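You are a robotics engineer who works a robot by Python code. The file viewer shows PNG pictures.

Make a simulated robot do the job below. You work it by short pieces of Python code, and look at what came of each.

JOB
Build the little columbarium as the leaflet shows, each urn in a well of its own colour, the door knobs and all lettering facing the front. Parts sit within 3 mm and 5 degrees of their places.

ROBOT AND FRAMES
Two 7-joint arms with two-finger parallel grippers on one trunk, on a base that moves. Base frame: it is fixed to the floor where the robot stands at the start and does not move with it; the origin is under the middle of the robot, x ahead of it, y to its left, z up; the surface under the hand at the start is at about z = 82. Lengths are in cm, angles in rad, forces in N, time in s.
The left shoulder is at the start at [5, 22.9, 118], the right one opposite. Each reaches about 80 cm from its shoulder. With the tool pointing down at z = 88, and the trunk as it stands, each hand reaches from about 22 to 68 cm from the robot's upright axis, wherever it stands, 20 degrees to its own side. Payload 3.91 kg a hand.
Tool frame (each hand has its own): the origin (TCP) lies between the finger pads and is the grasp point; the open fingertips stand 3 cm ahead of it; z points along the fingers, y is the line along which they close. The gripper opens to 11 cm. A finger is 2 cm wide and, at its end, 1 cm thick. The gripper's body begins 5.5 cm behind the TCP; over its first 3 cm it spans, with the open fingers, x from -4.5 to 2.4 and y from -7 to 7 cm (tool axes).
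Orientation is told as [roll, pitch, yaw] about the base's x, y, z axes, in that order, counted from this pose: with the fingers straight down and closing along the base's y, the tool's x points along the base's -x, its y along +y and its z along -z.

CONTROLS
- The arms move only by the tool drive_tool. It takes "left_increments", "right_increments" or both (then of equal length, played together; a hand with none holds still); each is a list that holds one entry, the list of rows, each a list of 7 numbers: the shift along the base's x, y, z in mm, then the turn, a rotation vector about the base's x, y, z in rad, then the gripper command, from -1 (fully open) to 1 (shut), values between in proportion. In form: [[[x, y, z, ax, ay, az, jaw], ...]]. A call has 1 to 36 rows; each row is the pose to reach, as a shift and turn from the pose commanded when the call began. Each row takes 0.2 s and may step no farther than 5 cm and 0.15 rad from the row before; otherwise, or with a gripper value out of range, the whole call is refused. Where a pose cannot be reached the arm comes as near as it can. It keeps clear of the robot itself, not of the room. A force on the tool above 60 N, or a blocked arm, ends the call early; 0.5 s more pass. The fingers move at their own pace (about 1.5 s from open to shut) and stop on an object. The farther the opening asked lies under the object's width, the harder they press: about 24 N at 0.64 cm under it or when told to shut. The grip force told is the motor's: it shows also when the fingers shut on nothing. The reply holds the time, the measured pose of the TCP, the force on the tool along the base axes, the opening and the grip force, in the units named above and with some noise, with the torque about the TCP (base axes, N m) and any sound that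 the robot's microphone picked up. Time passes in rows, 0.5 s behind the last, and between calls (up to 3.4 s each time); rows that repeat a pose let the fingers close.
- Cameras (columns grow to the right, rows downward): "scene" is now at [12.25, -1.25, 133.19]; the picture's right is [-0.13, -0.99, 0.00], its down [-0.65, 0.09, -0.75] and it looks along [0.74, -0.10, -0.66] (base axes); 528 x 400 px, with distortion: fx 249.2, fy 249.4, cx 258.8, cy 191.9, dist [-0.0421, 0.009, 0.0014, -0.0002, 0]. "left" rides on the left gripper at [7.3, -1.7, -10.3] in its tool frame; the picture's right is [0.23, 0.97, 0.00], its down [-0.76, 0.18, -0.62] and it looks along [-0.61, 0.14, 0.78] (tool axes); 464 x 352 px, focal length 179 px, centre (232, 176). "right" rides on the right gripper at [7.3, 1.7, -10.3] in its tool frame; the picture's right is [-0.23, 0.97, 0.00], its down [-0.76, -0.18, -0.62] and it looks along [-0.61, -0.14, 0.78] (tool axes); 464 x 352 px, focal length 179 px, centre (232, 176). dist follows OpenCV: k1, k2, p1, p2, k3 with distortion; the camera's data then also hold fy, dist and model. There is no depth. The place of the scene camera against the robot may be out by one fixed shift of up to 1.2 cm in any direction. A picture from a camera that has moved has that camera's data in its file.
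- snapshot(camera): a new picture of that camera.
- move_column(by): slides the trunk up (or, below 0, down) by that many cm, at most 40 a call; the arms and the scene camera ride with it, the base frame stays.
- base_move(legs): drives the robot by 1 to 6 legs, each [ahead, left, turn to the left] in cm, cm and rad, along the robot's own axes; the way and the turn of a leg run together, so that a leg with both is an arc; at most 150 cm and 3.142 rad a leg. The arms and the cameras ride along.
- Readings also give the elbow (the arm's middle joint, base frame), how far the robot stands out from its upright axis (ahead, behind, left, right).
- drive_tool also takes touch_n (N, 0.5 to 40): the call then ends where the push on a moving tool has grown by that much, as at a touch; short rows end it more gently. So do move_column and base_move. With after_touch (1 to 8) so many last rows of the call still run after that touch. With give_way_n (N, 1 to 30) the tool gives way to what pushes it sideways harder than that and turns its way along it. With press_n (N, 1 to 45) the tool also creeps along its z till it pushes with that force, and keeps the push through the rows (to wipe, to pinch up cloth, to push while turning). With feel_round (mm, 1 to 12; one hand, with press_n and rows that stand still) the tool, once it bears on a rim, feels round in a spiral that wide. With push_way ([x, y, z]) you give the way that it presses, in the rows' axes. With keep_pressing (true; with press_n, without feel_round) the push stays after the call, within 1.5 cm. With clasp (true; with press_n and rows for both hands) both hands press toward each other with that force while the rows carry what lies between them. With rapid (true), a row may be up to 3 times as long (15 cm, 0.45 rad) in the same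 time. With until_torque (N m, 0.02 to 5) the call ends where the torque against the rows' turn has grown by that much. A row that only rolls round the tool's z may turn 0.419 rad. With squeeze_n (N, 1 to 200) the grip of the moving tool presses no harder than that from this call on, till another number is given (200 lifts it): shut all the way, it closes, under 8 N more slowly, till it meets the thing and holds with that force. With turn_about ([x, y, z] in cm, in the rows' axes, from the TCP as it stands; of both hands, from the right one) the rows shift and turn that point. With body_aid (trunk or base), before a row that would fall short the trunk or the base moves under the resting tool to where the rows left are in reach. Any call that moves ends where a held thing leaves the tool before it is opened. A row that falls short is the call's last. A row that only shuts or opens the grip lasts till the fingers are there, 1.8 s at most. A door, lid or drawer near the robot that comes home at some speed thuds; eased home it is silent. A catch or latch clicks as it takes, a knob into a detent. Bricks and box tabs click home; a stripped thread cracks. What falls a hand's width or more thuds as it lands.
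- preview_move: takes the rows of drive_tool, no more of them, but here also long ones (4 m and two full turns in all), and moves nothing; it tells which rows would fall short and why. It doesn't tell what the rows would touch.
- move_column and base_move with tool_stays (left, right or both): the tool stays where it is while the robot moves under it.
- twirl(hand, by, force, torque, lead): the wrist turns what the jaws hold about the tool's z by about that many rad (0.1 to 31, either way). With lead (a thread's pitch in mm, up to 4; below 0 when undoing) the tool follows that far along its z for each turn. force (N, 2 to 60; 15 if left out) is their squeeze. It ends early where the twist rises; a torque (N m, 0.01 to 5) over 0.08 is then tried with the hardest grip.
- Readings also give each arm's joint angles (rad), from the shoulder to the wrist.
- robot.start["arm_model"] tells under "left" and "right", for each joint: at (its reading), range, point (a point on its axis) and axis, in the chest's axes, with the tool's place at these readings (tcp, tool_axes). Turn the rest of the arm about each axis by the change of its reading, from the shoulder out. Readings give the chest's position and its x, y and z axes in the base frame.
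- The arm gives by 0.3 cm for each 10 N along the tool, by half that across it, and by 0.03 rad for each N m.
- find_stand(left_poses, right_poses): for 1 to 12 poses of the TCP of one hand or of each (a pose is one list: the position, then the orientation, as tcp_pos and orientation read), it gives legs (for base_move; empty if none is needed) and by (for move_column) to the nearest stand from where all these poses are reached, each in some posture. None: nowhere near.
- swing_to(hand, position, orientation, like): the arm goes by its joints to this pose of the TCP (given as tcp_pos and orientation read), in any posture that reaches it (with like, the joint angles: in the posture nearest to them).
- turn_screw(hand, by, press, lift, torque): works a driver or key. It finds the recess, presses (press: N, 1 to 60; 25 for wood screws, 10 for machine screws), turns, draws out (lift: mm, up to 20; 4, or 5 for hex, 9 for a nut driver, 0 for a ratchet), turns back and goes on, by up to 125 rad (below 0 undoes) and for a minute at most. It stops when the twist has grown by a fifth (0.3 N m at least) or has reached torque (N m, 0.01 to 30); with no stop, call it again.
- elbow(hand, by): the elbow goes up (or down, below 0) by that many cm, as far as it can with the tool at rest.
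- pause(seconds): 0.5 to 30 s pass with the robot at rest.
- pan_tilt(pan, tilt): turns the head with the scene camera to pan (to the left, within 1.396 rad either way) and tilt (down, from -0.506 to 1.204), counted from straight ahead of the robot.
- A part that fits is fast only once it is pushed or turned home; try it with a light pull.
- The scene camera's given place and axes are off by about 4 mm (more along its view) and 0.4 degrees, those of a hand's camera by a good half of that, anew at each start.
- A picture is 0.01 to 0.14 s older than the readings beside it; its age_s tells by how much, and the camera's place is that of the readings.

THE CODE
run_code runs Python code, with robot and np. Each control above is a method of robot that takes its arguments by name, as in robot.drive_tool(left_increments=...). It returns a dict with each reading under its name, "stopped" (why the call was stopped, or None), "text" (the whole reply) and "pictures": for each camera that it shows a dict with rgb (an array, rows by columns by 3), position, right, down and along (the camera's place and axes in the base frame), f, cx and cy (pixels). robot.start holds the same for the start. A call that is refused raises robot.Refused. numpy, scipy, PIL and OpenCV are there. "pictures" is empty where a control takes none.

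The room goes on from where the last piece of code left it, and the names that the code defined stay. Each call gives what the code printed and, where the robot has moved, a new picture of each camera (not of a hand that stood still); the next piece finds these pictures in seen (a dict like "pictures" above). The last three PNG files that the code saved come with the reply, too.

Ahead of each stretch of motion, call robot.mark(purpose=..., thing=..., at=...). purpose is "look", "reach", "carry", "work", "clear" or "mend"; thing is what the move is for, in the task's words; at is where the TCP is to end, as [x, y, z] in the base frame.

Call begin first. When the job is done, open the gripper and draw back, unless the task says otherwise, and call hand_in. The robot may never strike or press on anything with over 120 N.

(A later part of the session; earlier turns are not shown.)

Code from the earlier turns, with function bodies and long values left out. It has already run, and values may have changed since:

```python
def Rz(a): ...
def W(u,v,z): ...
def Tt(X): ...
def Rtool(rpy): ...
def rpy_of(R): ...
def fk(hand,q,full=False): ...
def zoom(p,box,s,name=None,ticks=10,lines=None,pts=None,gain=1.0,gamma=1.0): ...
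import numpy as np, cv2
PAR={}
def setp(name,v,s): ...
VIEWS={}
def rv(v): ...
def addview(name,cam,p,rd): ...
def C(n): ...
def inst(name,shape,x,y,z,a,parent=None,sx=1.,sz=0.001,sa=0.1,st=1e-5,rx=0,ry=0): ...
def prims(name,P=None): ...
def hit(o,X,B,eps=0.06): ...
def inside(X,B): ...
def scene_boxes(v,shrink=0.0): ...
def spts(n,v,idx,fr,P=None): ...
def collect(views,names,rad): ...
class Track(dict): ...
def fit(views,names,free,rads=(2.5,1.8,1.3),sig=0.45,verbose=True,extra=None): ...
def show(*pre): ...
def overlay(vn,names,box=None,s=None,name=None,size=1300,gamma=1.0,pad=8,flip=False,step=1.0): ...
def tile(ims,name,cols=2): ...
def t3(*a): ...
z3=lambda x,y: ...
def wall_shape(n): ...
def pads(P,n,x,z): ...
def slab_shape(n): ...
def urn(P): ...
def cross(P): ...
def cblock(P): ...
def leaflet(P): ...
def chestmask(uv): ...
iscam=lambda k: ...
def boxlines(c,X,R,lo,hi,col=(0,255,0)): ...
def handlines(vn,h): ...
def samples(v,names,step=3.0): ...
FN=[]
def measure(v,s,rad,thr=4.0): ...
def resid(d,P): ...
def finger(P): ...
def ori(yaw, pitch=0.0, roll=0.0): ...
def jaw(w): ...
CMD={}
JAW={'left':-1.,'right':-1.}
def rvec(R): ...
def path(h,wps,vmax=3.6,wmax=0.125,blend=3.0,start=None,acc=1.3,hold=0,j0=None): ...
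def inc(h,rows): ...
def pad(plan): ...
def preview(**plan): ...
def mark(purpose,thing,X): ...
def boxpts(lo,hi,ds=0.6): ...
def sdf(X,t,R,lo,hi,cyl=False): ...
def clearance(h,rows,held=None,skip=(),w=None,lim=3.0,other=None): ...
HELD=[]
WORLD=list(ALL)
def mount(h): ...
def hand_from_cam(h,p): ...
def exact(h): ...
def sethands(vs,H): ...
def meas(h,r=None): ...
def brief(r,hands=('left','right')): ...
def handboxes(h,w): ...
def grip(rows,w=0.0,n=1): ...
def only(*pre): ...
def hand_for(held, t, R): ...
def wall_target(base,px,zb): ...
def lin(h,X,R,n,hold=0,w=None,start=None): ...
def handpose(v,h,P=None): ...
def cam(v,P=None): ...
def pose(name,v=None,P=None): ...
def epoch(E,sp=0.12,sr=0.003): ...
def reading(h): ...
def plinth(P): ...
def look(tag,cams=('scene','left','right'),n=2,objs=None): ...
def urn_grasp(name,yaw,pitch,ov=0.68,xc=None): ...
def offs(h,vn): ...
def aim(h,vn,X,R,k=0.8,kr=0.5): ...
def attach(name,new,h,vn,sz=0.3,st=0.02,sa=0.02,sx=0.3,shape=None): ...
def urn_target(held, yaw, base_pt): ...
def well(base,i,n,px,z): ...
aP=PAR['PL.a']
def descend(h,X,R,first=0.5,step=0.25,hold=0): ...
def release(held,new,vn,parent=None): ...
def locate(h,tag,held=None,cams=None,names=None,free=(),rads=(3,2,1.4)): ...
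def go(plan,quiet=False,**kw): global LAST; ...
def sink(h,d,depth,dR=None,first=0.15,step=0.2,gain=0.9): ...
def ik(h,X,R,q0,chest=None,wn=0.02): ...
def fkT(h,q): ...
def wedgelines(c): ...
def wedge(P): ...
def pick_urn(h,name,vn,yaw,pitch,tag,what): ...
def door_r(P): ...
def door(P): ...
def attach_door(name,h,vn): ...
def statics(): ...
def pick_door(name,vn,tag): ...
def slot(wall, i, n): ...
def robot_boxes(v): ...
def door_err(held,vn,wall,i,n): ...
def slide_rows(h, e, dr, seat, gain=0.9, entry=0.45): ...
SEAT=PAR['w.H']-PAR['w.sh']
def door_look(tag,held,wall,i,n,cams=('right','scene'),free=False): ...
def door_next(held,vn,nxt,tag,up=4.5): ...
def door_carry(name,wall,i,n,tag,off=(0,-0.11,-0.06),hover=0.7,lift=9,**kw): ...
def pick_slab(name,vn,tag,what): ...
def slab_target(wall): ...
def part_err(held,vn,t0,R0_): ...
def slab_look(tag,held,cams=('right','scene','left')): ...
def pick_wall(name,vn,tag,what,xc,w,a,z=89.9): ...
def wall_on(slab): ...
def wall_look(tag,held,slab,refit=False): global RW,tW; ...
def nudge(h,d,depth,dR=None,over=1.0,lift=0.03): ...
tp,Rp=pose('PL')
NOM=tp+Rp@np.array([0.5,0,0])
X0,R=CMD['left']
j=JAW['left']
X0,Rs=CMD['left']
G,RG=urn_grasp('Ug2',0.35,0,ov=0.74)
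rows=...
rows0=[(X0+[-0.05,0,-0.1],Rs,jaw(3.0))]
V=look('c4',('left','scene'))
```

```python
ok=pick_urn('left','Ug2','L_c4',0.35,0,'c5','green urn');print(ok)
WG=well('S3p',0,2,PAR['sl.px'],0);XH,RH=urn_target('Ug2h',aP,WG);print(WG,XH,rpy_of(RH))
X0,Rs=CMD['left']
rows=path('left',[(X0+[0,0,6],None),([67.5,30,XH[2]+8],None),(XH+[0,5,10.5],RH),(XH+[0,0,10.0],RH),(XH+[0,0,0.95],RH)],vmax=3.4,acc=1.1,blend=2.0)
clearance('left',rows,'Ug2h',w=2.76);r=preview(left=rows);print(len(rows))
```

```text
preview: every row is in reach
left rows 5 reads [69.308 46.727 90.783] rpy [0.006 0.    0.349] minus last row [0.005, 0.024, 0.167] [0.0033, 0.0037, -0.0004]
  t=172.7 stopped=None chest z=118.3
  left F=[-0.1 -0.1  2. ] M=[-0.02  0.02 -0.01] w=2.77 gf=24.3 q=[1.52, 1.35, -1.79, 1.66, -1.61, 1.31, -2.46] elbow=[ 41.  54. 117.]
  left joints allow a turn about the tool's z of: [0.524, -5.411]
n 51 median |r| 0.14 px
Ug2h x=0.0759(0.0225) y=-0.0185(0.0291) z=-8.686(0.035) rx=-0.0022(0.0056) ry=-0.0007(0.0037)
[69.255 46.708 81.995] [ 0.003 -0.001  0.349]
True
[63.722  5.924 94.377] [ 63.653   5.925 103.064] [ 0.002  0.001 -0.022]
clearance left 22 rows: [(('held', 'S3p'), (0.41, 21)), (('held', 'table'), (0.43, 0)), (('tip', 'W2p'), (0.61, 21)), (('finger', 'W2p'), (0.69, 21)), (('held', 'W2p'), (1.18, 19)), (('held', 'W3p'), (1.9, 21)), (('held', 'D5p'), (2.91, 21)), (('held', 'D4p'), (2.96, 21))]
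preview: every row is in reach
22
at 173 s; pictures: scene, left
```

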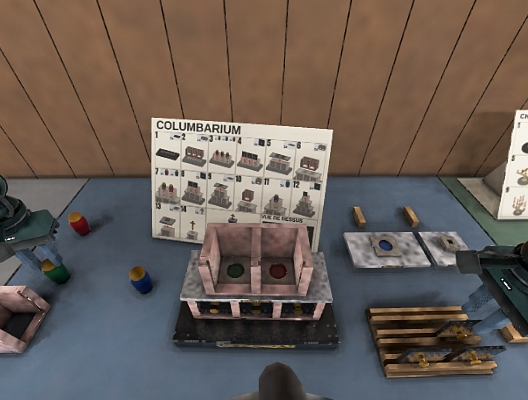

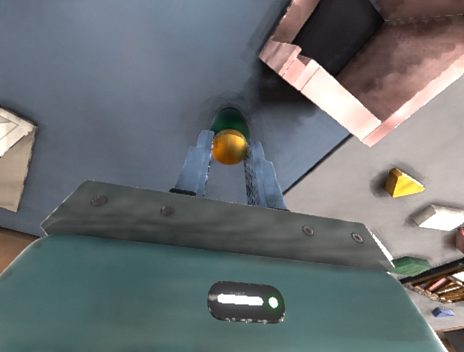

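```python
mark('carry','green urn',XH);go({'left':rows})
def urn_look(tag,held,slab,i,n,wall):
    V=look(tag,('left','scene'))
    fit(V,statics()+FN+[held],only('hl'+tag,'S_'+tag,held,slab,wall),rads=(2.5,2,1.4));show(held,slab,wall);print(offs('left',V[0]))
    Wp=well(slab,i,n,PAR['sl.px'],0);t,R=pose(held,VIEWS[V[0]]);e=t-Wp;print('urn - well',e,'tilt',R[:,2])
    tile([overlay(V[0],WORLD+HELD+FN,(150,60,310,200),5.5,step=2,gamma=.7),overlay(V[1],WORLD+HELD,(190,170,330,310),5.5,step=2,gamma=.7)],'a.png')
    return e
e=urn_look('c6','Ug2h','S3p',0,2,'W2p')
```

```text
left rows 22 reads [ 63.656   6.025 103.969] rpy [ 0.006  0.    -0.018] minus last row [0.003, 0.1, -0.045] [0.0041, -0.0008, 0.0042]
  t=177.4 stopped=None chest z=118.1
  left F=[-0.9  0.3 -1.7] M=[ 0.01 -0.01  0.04] w=2.77 gf=24.4 q=[1.79, 0.45, -1.64, 1.99, -1.38, 1.52, -1.63] elbow=[ 60.  36. 125.]
  left joints allow a turn about the tool's z of: [1.396, -5.236]
n 2865 median |r| 0.19 px
Ug2h x=0.118(0.024) y=-0.0078(0.0272) z=-8.675(0.034) rx=0.0004(0.0057) ry=-0.0074(0.0041)
S3p x=63.321(0.011) y=2.214(0.014) z=94.376(0.021) a=-0.0224(0.0011) rx=0.0017(0.0022) ry=0.0056(0.0040)
W2p x=63.340(0.008) y=2.277(0.013) z=94.525(0.013) a=-0.0219(0.0005) rx=0.0002(0.0011) ry=0.0013(0.0010)
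(array([-0.019, -0.08 , -0.128]), array([-0.001,  0.   , -0.006]))
urn - well [0.089 0.12  1.086] tilt [-0.007 -0.004  1.   ]
at 177 s; pictures: scene, left, a.png
```

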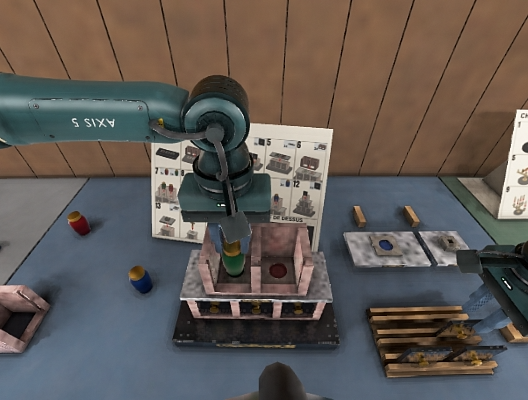

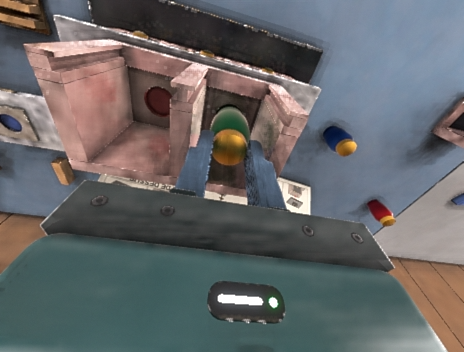

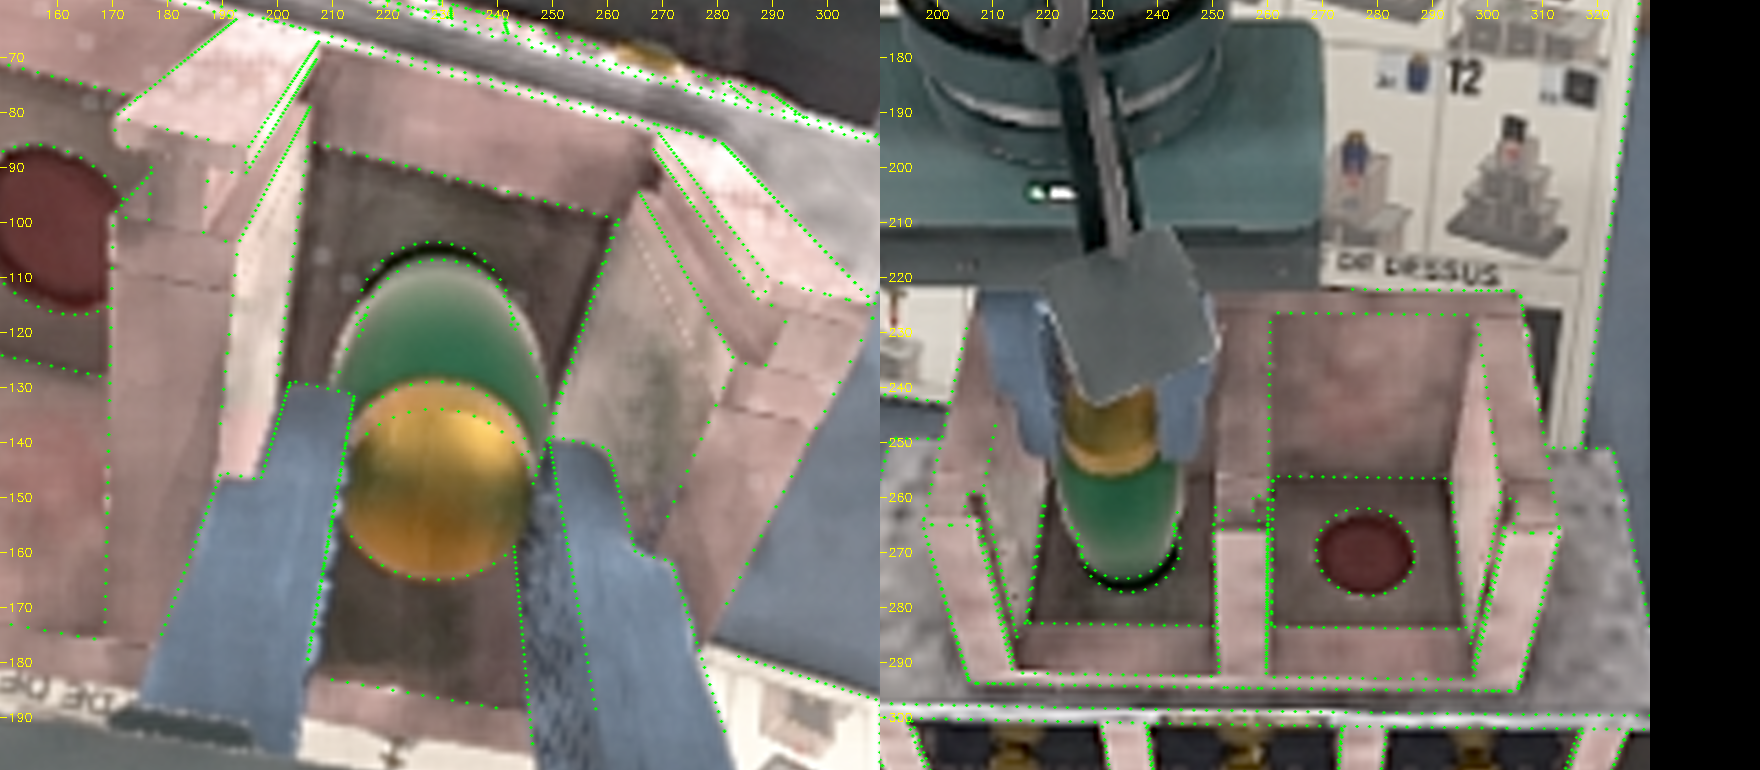

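```python
rows=sink('left',-e,e[2]+0.3,first=0.3,step=0.2,gain=0.9)
mark('carry','green urn',XH);go({'left':rows},touch_n=4)
e=urn_look('c7','Ug2h','S3p',0,2,'W2p')
```

```text
left rows 8 reads [ 63.51    5.865 103.199] rpy [ 0.004 -0.001 -0.018] minus last row [-0.063, 0.048, 0.571] [0.0019, -0.0015, 0.004]
  t=179.4 stopped=stopped in row 7 (left hand): the force on the tool changed by as much as was asked; the commanded pose now lies on the row's line, as far along as the tool got chest z=118.1
  left F=[-0.3 -0.1  0. ] M=[ 0.05 -0.03 -0.01] w=2.77 gf=24.7 q=[1.78, 0.44, -1.66, 1.99, -1.4, 1.5, -1.62] elbow=[ 61.  35. 124.]
  left joints allow a turn about the tool's z of: [1.396, -5.236] | stopped in row 7 (left hand): the force on the tool changed by as much as was asked; the commanded pose now lies on the row's line, as far along as the tool got
n 2849 median |r| 0.19 px
Ug2h x=0.0673(0.0647) y=0.0160(0.0513) z=-8.670(0.035) rx=0.0041(0.0090) ry=-0.0001(0.0102)
S3p x=63.318(0.010) y=2.227(0.014) z=94.410(0.020) a=-0.0224(0.0011) rx=0.0006(0.0021) ry=0.0063(0.0040)
W2p x=63.337(0.008) y=2.276(0.012) z=94.546(0.013) a=-0.0218(0.0005) rx=-0.0005(0.0010) ry=0.0018(0.0010)
(array([ 0.011, -0.053, -0.02 ]), array([-0.001,  0.   , -0.005]))
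urn - well [-0.069 -0.003  0.139] tilt [ 0.    -0.008  1.   ]
at 179 s; pictures: scene, left, a.png
```

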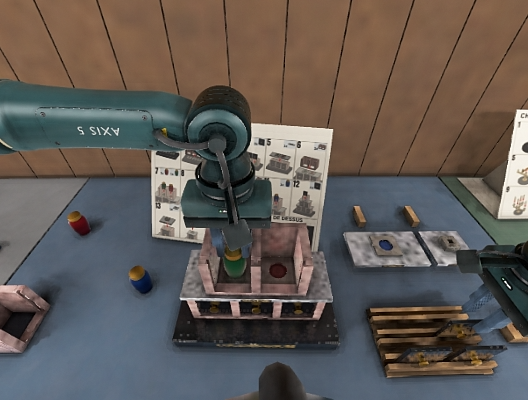

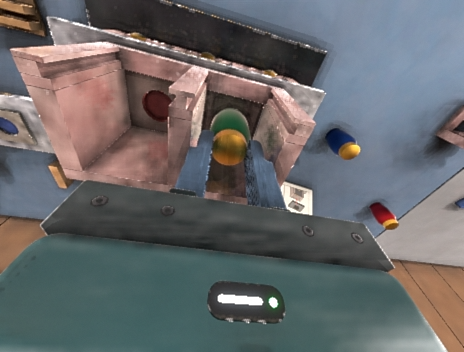

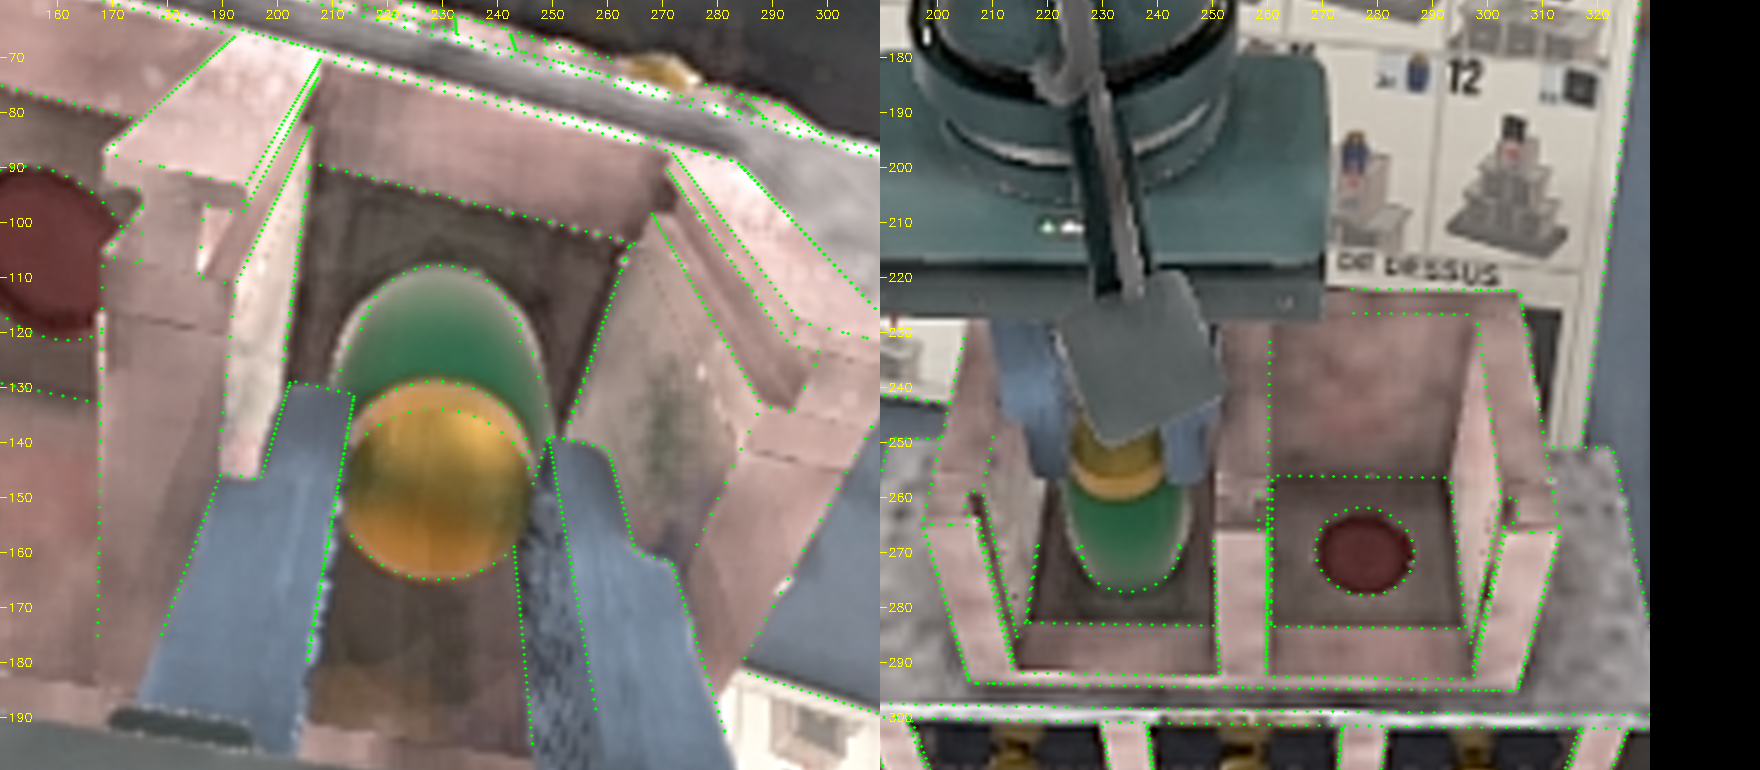

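```python
release('Ug2h','Ug2p','L_c7')
X0,Rs=CMD['left']
G,RG=urn_grasp('Ur1',0.45,0,ov=0.74);print(G)
rows=path('left',[(X0+[0,0,5.5],None,3.15),([70,26,106],None,4.2),(G+[-1.5,-1.5,7.5],RG,4.6),(G+[0,0,2.2],RG,4.6)],j0=jaw(3.1),blend=2.0)
rows0=[(X0,Rs,jaw(3.1))]
clearance('left',rows);r=preview(left=rows0+rows);print(len(rows))
if 'every row' in r['text']:
    mark('clear','green urn',X0+[0,0,5.5]);go({'left':rows0},quiet=True)
    mark('reach','red urn',G);go({'left':rows})
    V=look('c8',('left','scene'))
    fit(V,statics()+FN,only('hlc8','S_c8','Ug2p'),rads=(2.5,2,1.4));show('Ug2p','Ur1');print(offs('left',V[0]))
    tile([overlay(V[0],WORLD+FN,(100,20,340,200),3.6,step=2),overlay(V[1],WORLD,(160,200,350,350),4.3,step=2,gamma=.7)],'a.png')
```

```text
[83.051 48.673 90.633]
clearance left 19 rows: [(('tip', 'Ug2p'), (0.03, 0)), (('tip', 'W2p'), (0.3, 1)), (('finger', 'W2p'), (0.49, 0)), (('tip', 'Ur1'), (1.68, 18)), (('finger', 'Ug2p'), (2.58, 0))]
preview: every row is in reach
19
left rows 19 reads [83.219 48.703 92.779] rpy [-0.006  0.     0.448] minus last row [0.168, 0.03, -0.055] [-0.0053, -0.0024, -0.0018]
  t=184.3 stopped=None chest z=117.9
  left F=[-0.2  0.4 -0.4] M=[-0.02 -0.01  0.01] w=4.54 gf=0.2 q=[1.51, 0.89, -1.71, 0.89, -1.48, 1.4, -2.69] elbow=[ 53.  47. 117.]
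  left joints allow a turn about the tool's z of: [0.175, -5.585]
n 1847 median |r| 0.20 px
Ug2p x=63.626(0.064) y=5.904(0.025) z=94.544(0.088)
Ur1 x=83.051(0.046) y=48.673(0.052)
(array([-0.038, -0.009,  0.085]), array([0.004, 0.002, 0.001]))
at 184 s; pictures: scene, left, a.png
```

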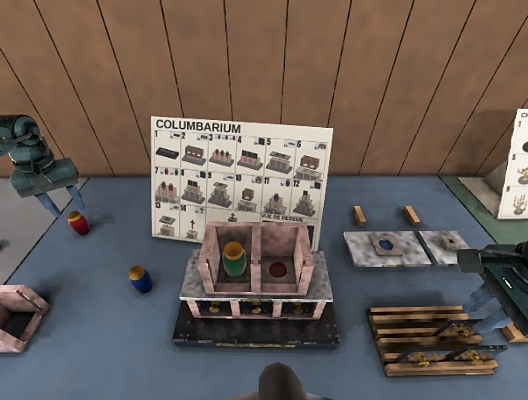

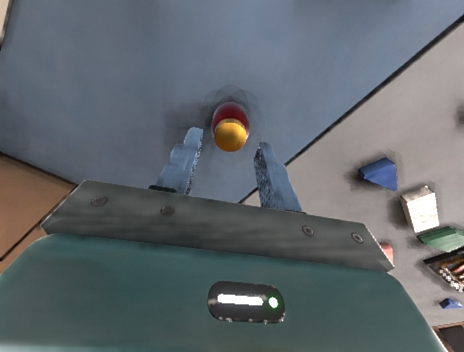

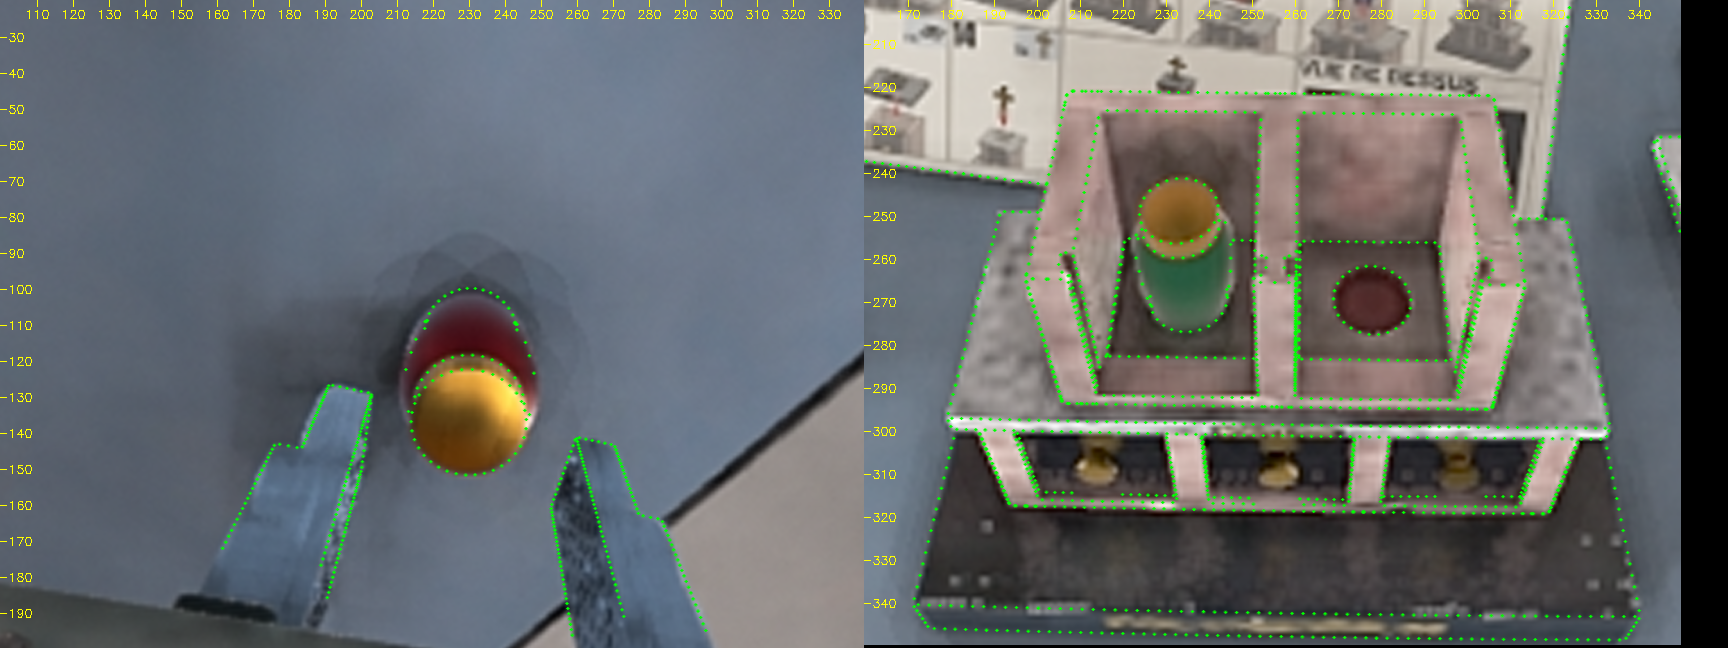

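```python
ok=pick_urn('left','Ur1','L_c8',0.45,0,'c9','red urn');print(ok)
WR=well('S3p',1,2,PAR['sl.px'],0.12);XH,RH=urn_target('Ur1h',aP,WR);print(WR,XH,rpy_of(RH))
X0,Rs=CMD['left'];XC=XH+[0,-0.07,0]
rows=path('left',[(X0+[0,0,5],None),([70,30,XH[2]+6.5],None),(XC+[0,12,10.5],RH),(XC+[0,0,10.0],RH),(XC+[0,0,0.9],RH)],vmax=3.4,acc=1.1,blend=2.0)
clearance('left',rows,'Ur1h',w=2.76);r=preview(left=rows);print(len(rows))
```

```text
preview: every row is in reach
left rows 5 reads [82.951 48.772 90.492] rpy [ 0.001 -0.001  0.449] minus last row [-0.074, 0.106, -0.2] [-0.0008, -0.0015, -0.0009]
  t=186.0 stopped=None chest z=117.9
  left F=[ 0.5  0.3 -0.4] M=[ 0.03 -0.04  0.  ] w=2.80 gf=23.8 q=[1.47, 0.88, -1.72, 0.88, -1.48, 1.36, -2.69] elbow=[ 54.  47. 116.]
  left joints allow a turn about the tool's z of: [0.175, -5.585]
n 52 median |r| 0.20 px
Ur1h x=0.174(0.035) y=-0.0313(0.0379) z=-8.553(0.034) rx=-0.0059(0.0067) ry=-0.0185(0.0055)
[83.177 48.713 82.002] [ 0.001 -0.02   0.45 ]
True
[63.53  -1.477 94.526] [ 63.514  -1.496 103.081] [ 0.006  0.018 -0.022]
clearance left 25 rows: [(('held', 'S3p'), (0.47, 24)), (('tip', 'W2p'), (0.5, 24)), (('finger', 'W2p'), (0.6, 24)), (('held', 'table'), (0.64, 0)), (('held', 'W2p'), (1.21, 23)), (('held', 'W3p'), (2.01, 24)), (('held', 'D2p'), (2.91, 24)), (('held', 'D5p'), (2.97, 24))]
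preview: every row is in reach
25
at 186 s; pictures: scene, left
```

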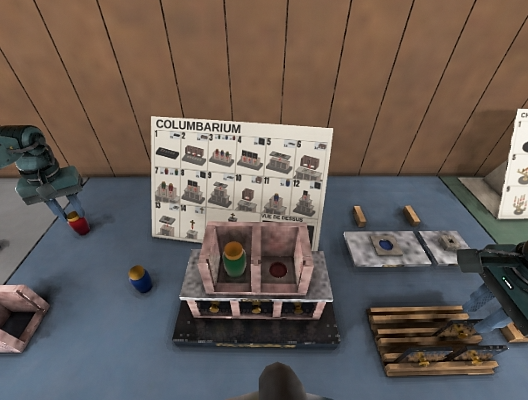

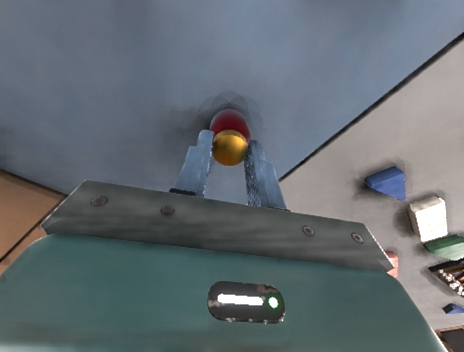

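```python
RH=ori(aP,0);RH=rv([0.002,0.006,0])@RH;XC=np.array([63.50,-1.55,103.08])
rows=path('left',[(X0+[0,0,5],None),([70,30,XH[2]+6.5],None),(XC+[0,12,10.5],RH),(XC+[0,0,10.0],RH),(XC+[0,0,0.9],RH)],vmax=3.4,acc=1.1,blend=2.0)
clearance('left',rows,'Ur1h',w=2.76)
mark('carry','red urn',XC);go({'left':rows})
e=urn_look('d1','Ur1h','S3p',1,2,'W2p')
```

```text
clearance left 25 rows: [(('held', 'S3p'), (0.45, 24)), (('tip', 'W2p'), (0.51, 24)), (('finger', 'W2p'), (0.62, 24)), (('held', 'table'), (0.64, 0)), (('held', 'W2p'), (1.16, 23)), (('held', 'W3p'), (1.99, 24)), (('held', 'D2p'), (2.97, 24))]
left rows 25 reads [ 63.596  -1.597 103.945] rpy [ 0.004  0.003 -0.021] minus last row [0.096, -0.047, -0.035] [0.0018, -0.003, 0.0015]
  t=191.3 stopped=None chest z=118.0
  left F=[ 0.1 -1.3 -1.1] M=[ 0.02 -0.04  0.01] w=2.79 gf=24.6 q=[1.81, 0.2, -1.66, 1.81, -1.35, 1.49, -1.57] elbow=[ 62.  28. 125.]
  left joints allow a turn about the tool's z of: [1.396, -5.411]
n 2917 median |r| 0.20 px
Ur1h x=0.0814(0.0238) y=-0.0768(0.0299) z=-8.534(0.032) rx=-0.0122(0.0055) ry=-0.0041(0.0039)
S3p x=63.319(0.011) y=2.235(0.013) z=94.398(0.022) a=-0.0221(0.0013) rx=0.0033(0.0025) ry=0.0039(0.0044)
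W2p x=63.319(0.008) y=2.280(0.010) z=94.573(0.016) a=-0.0210(0.0006) rx=-0.0004(0.0012) ry=0.0010(0.0011)
(array([-0.033,  0.067, -0.04 ]), array([-0.001,  0.003, -0.003]))
urn - well [ 0.06  -0.203  1.101] tilt [-0.001  0.01   1.   ]
at 191 s; pictures: scene, left, a.png
```

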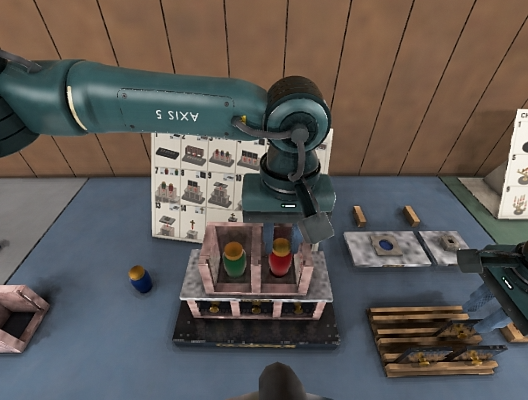

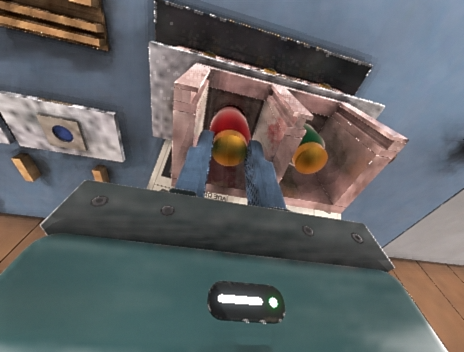

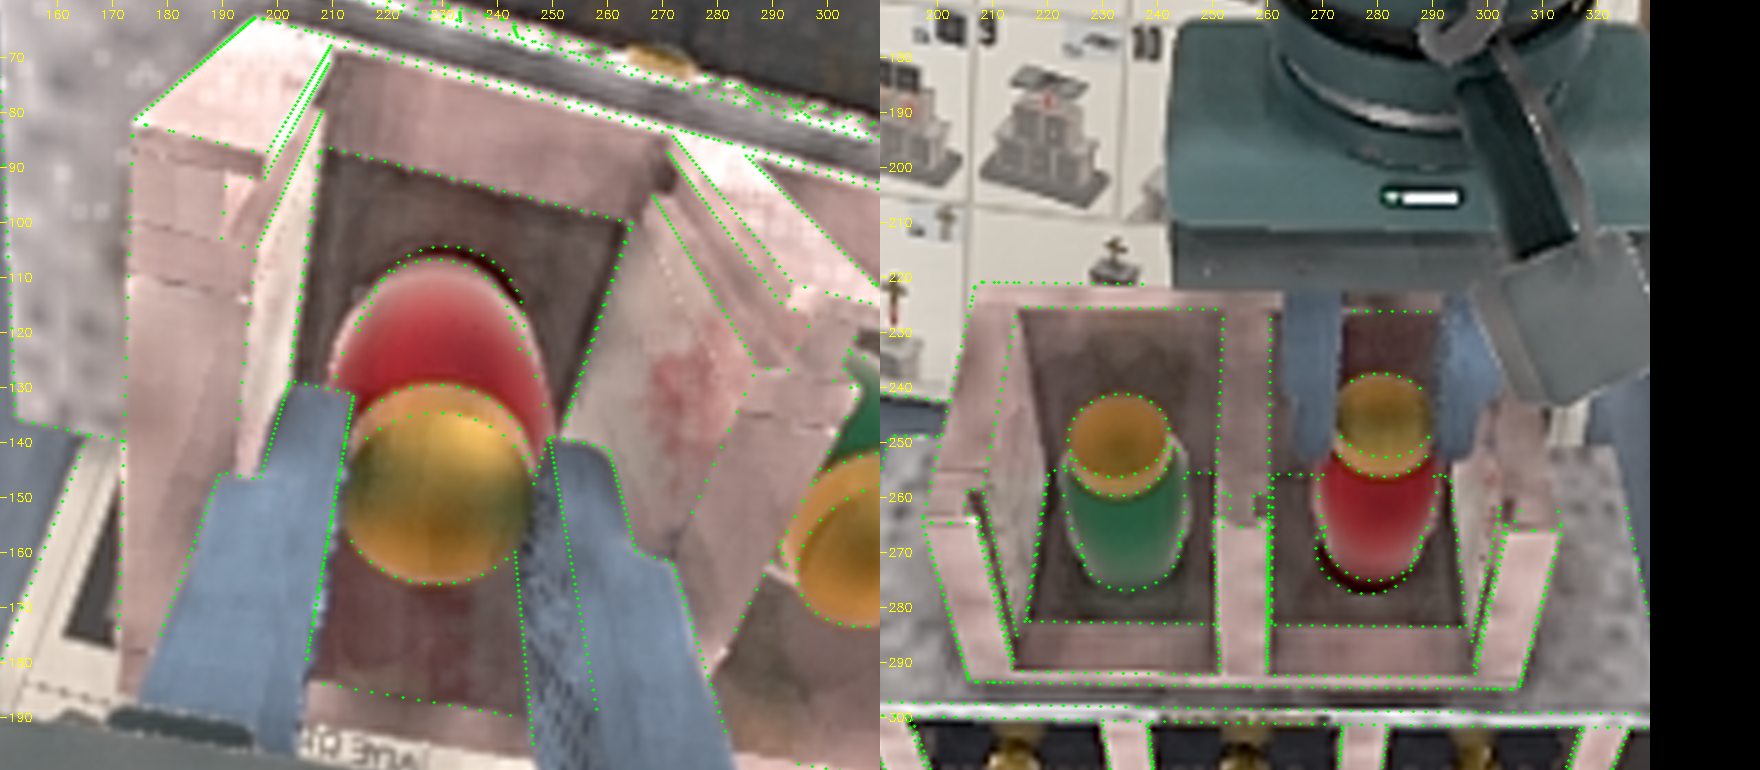

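```python
rows=sink('left',-e,e[2]+0.2,first=0.3,step=0.2,gain=0.85)
mark('carry','red urn',XC);go({'left':rows},touch_n=4)
e=urn_look('d2','Ur1h','S3p',1,2,'W2p')
```

```text
left rows 8 reads [ 63.468  -1.373 102.984] rpy [ 0.003  0.002 -0.021] minus last row [0.018, 0.004, 0.305] [0.0006, -0.0037, 0.0009]
  t=193.3 stopped=stopped in row 8 (left hand): the force on the tool changed by as much as was asked; the commanded pose now lies on the row's line, as far along as the tool got chest z=118.0
  left F=[ 0.8 -0.8  0.7] M=[ 0.02 -0.04 -0.01] w=2.79 gf=23.8 q=[1.79, 0.21, -1.67, 1.82, -1.37, 1.47, -1.56] elbow=[ 63.  28. 125.]
  left joints allow a turn about the tool's z of: [1.396, -5.411] | stopped in row 8 (left hand): the force on the tool changed by as much as was asked; the commanded pose now lies on the row's line, as far along as the tool got
n 2882 median |r| 0.19 px
Ur1h x=0.0549(0.0586) y=-0.0285(0.0474) z=-8.536(0.033) rx=-0.0044(0.0080) ry=0.0000(0.0091)
S3p x=63.329(0.011) y=2.246(0.012) z=94.395(0.021) a=-0.0218(0.0012) rx=0.0026(0.0021) ry=0.0037(0.0042)
W2p x=63.327(0.008) y=2.279(0.010) z=94.561(0.015) a=-0.0207(0.0005) rx=-0.0019(0.0011) ry=0.0004(0.0011)
(array([-0.003, -0.019, -0.094]), array([ 0.001,  0.004, -0.003]))
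urn - well [-0.05   0.082  0.157] tilt [0.002 0.003 1.   ]
at 193 s; pictures: scene, left, a.png
```

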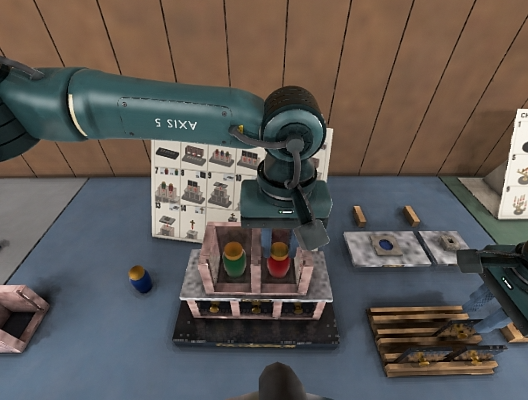

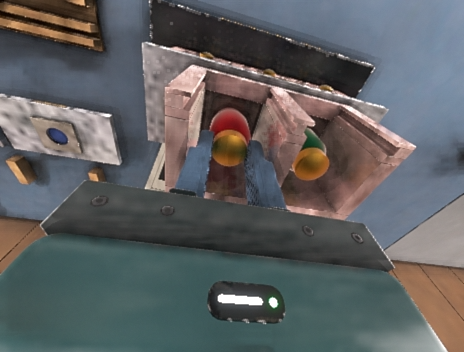

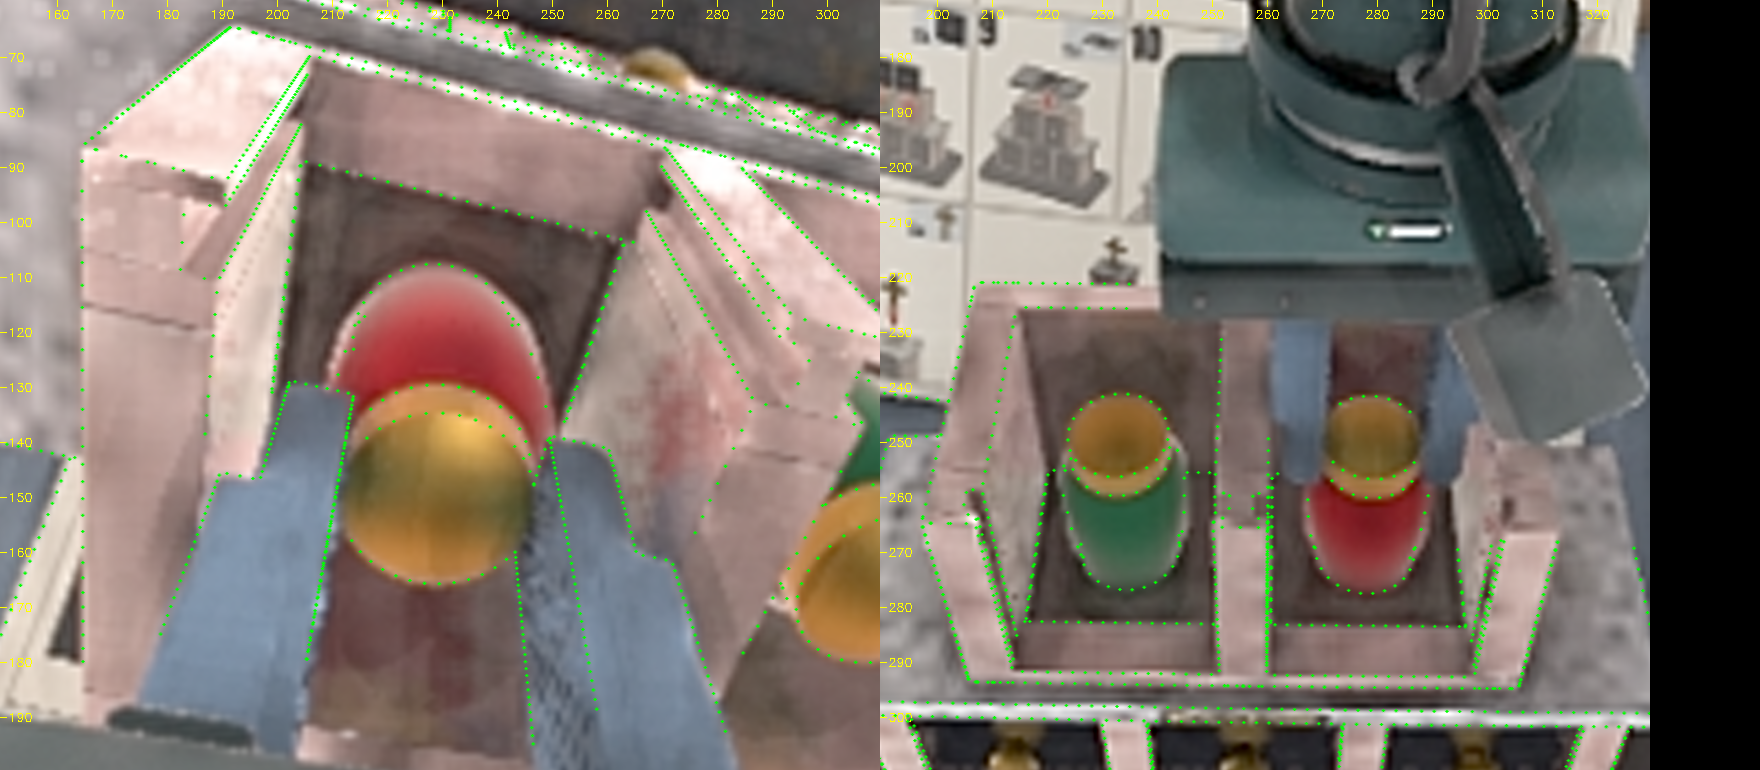

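```python
release('Ur1h','Ur1p','L_d2')
X0,Rs=CMD['left']
t1,R1=pose('W1');G=t1+R1@np.array([0.85,0,0]);G[2]=89.9;RG=ori(PAR['W1.a']);print(G)
rows=path('left',[(X0+[0,0,5.5],None,3.15),([61,20,107.5],ori(0.6),6),(G+[0,-2,10.5],RG,10.4),(G+[0,0,4.6],RG,10.4)],j0=jaw(3.1),blend=2.0)
rows0=[(X0,Rs,jaw(3.1))]
clearance('left',rows);r=preview(left=rows0+rows);print(len(rows))
if 'every row' in r['text']:
    mark('clear','red urn',X0+[0,0,5.5]);go({'left':rows0},quiet=True)
    mark('reach','one-niche wall',G);go({'left':rows})
    V=look('d3',('left','scene','right'))
    fit(V,statics()+FN,only('hld3','hrd3','S_d3','Ur1p'),rads=(2.5,2,1.4));show('Ur1p','W1');print(offs('left',V[0]),offs('right',V[2]))
    tile([overlay(V[0],WORLD+FN,(100,20,340,200),3.6,step=2),overlay(V[1],WORLD,(160,200,350,350),4.3,step=2,gamma=.7)],'a.png')
```

```text
[58.525 50.571 89.9  ]
clearance left 21 rows: [(('tip', 'Ur1p'), (0.12, 0)), (('finger', 'W2p'), (0.2, 0)), (('tip', 'W2p'), (0.42, 1)), (('tip', 'W1'), (1.3, 20)), (('finger', 'Ur1p'), (2.33, 0))]
preview: every row is in reach
21
left rows 21 reads [58.547 50.572 94.492] rpy [-0.004 -0.004  1.582] minus last row [0.022, 0.002, -0.008] [0.0042, -0.004, 0.0029]
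  t=198.6 stopped=None chest z=117.8
  left F=[-0.4 -0.5  1.2] M=[0.03 0.01 0.01] w=10.43 gf=0.0 q=[1.72, 1.75, -1.84, 1.96, -1.65, 1.46, -1.33] elbow=[ 29.  55. 117.]
  left joints allow a turn about the tool's z of: [1.571, -4.189]
n 2687 median |r| 0.18 px
Ur1p x=63.460(0.064) y=-1.418(0.024) z=94.545(0.088)
W1 x=58.532(0.046) y=49.721(0.049) a=1.579(0.002)
(array([0.033, 0.12 , 0.   ]), array([-0.004,  0.001, -0.002])) (array([ 0.004, -0.042, -0.09 ]), array([-0.003, -0.002,  0.001]))
at 199 s; pictures: scene, left, a.png
```

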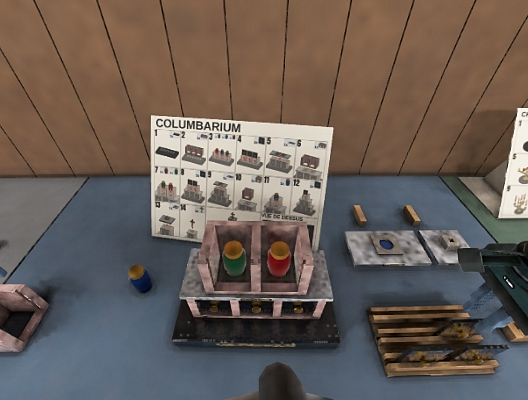

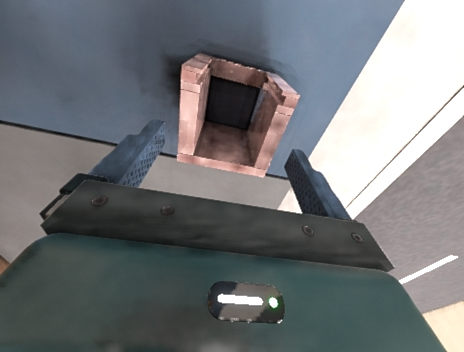

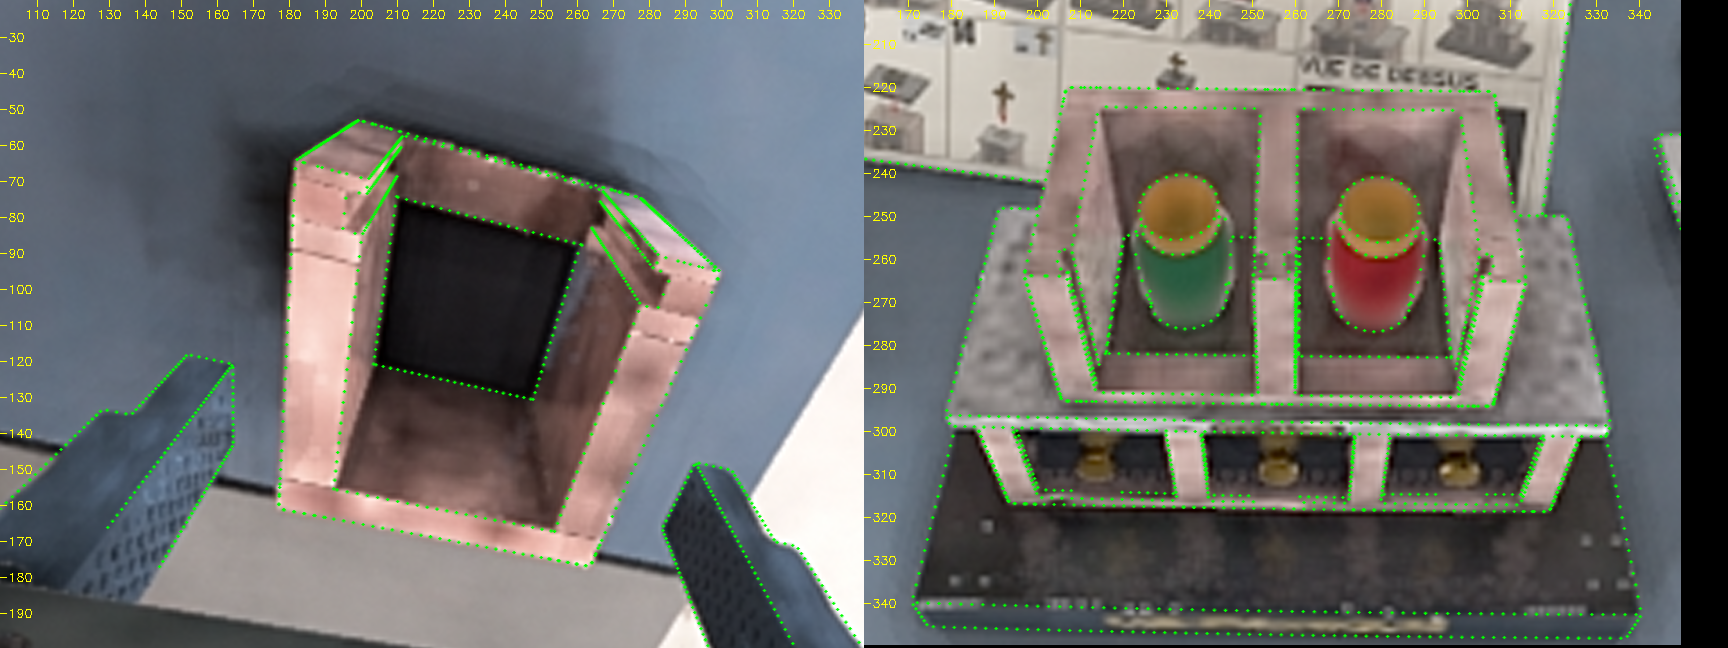

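```python
ok=pick_door('D3','R_d3','d4');print(ok)
def door_rows(name,wall,i,n,off=(0,-0.08,-0.04),hover=0.7,lift=7,vend=-12):
    global XH,RH
    held=name+'h';tD,RDo=slot(wall,i,n);XH,RH=hand_for(held,tD,RDo);XC=XH+np.array(off)
    X0,Rs=CMD['right']
    wps=[(X0+[0,0,lift],None),([XH[0]-0.5,vend,XH[2]+2.6],RH),(XC+[0,-0.7,2.8],RH),(XC+[0,0,hover],RH)]
    rows=path('right',wps,vmax=3.4,acc=1.1,blend=2.0)
    clearance('right',rows,held,w=0.6);r=preview(right=rows);print(len(rows),XH)
    return rows if 'every row' in r['text'] else None
rows=door_rows('D3','W2p',0,2)
```

```text
preview: every row is in reach
right rows 5 reads [ 56.089 -34.032  91.088] rpy [ 0.     0.002 -1.565] minus last row [-0.012, 0.091, 0.069] [0.0031, 0.0006, 0.0009]
  t=200.2 stopped=None chest z=117.8
  right F=[-0.3 -0.8  0.7] M=[0.01 0.02 0.  ] w=0.56 gf=24.2 q=[1.84, 1.58, -2.15, 2.31, -1.78, 1.35, -0.82] elbow=[ 33. -52. 117.]
  right joints allow a turn about the tool's z of: [3.84, -2.094]
(array([-0.001, -0.082, -0.081]), array([-0.003, -0.004, -0.003]))
expected in hand [ 0.055 -0.001 -1.018] 1.5671943731149183 [-0.002 -0.003 -0.   ]
True
clearance right 20 rows: [(('held', 'W2p'), (0.66, 19)), (('held', 'table'), (0.86, 0)), (('held', 'D1'), (2.01, 1)), (('finger', 'D1'), (2.21, 0)), (('held', 'D0'), (2.35, 0)), (('tip', 'D1'), (2.41, 0))]
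preview: every row is in reach
20 [ 59.969   6.133 111.641]
at 200 s; pictures: scene, right
```

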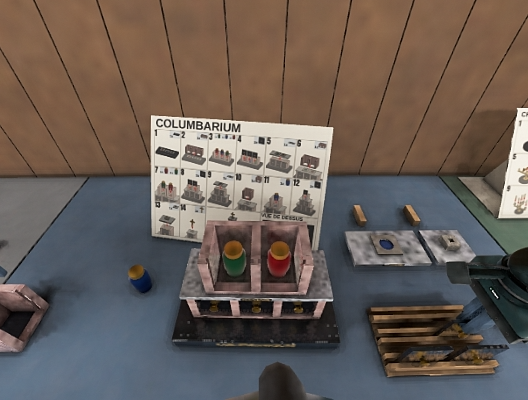

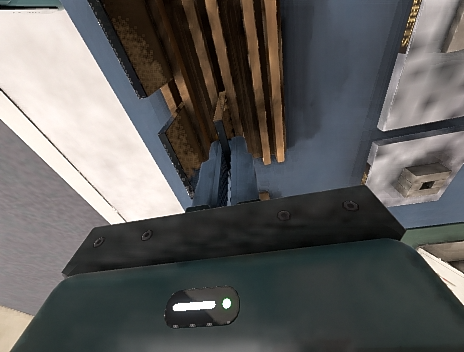

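```python
mark('carry','door',XH-[0,0,SEAT]);go({'right':rows})
e,dr=door_look('d5','D3h','W2p',0,2,free=True)
```

```text
right rows 20 reads [ 59.98    6.141 112.253] rpy [-0.     0.001 -1.593] minus last row [0.012, 0.088, -0.049] [0.0008, 0.0, -0.0012]
  t=204.7 stopped=None chest z=118.1
  right F=[ 0.1  0.2 -1. ] M=[0.01 0.   0.  ] w=0.54 gf=24.1 q=[2.15, 0.13, -1.7, 1.78, -1.02, 1.42, 0.02] elbow=[ 58. -24. 135.]
  right joints allow a turn about the tool's z of: [3.665, -3.142]
n 2224 median |r| 0.21 px
door bottom - mouth [0.028 0.091 0.776] [ 0.006 -0.004 -0.001] cmd - seen (array([ 0.013, -0.117, -0.061]), array([-0.002,  0.001,  0.001]))
D3h x=0.0468(0.0230) y=0.0071(0.0133) z=-0.963(0.028) a=1.571(0.003) rx=0.0020(0.0052) ry=-0.0034(0.0027)
at 205 s; pictures: scene, right
```

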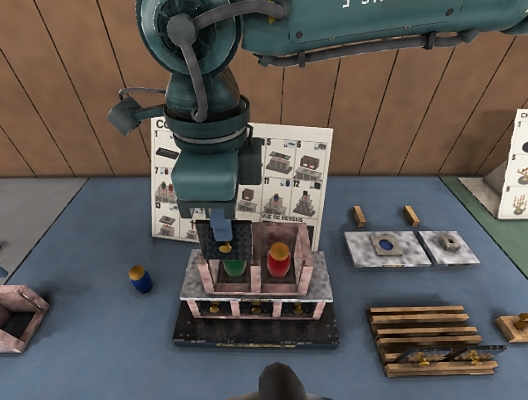

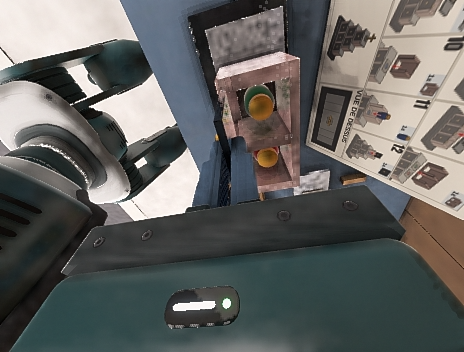

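```python
tile([overlay('R_d5',WORLD+HELD,(195,60,285,170),8,step=2,gamma=.6),overlay('S_d5',['D3h','W2p'],(185,205,275,305),8.8,step=2,gamma=.7)],'b.png')
```

```text
at 205 s; pictures: b.png
```

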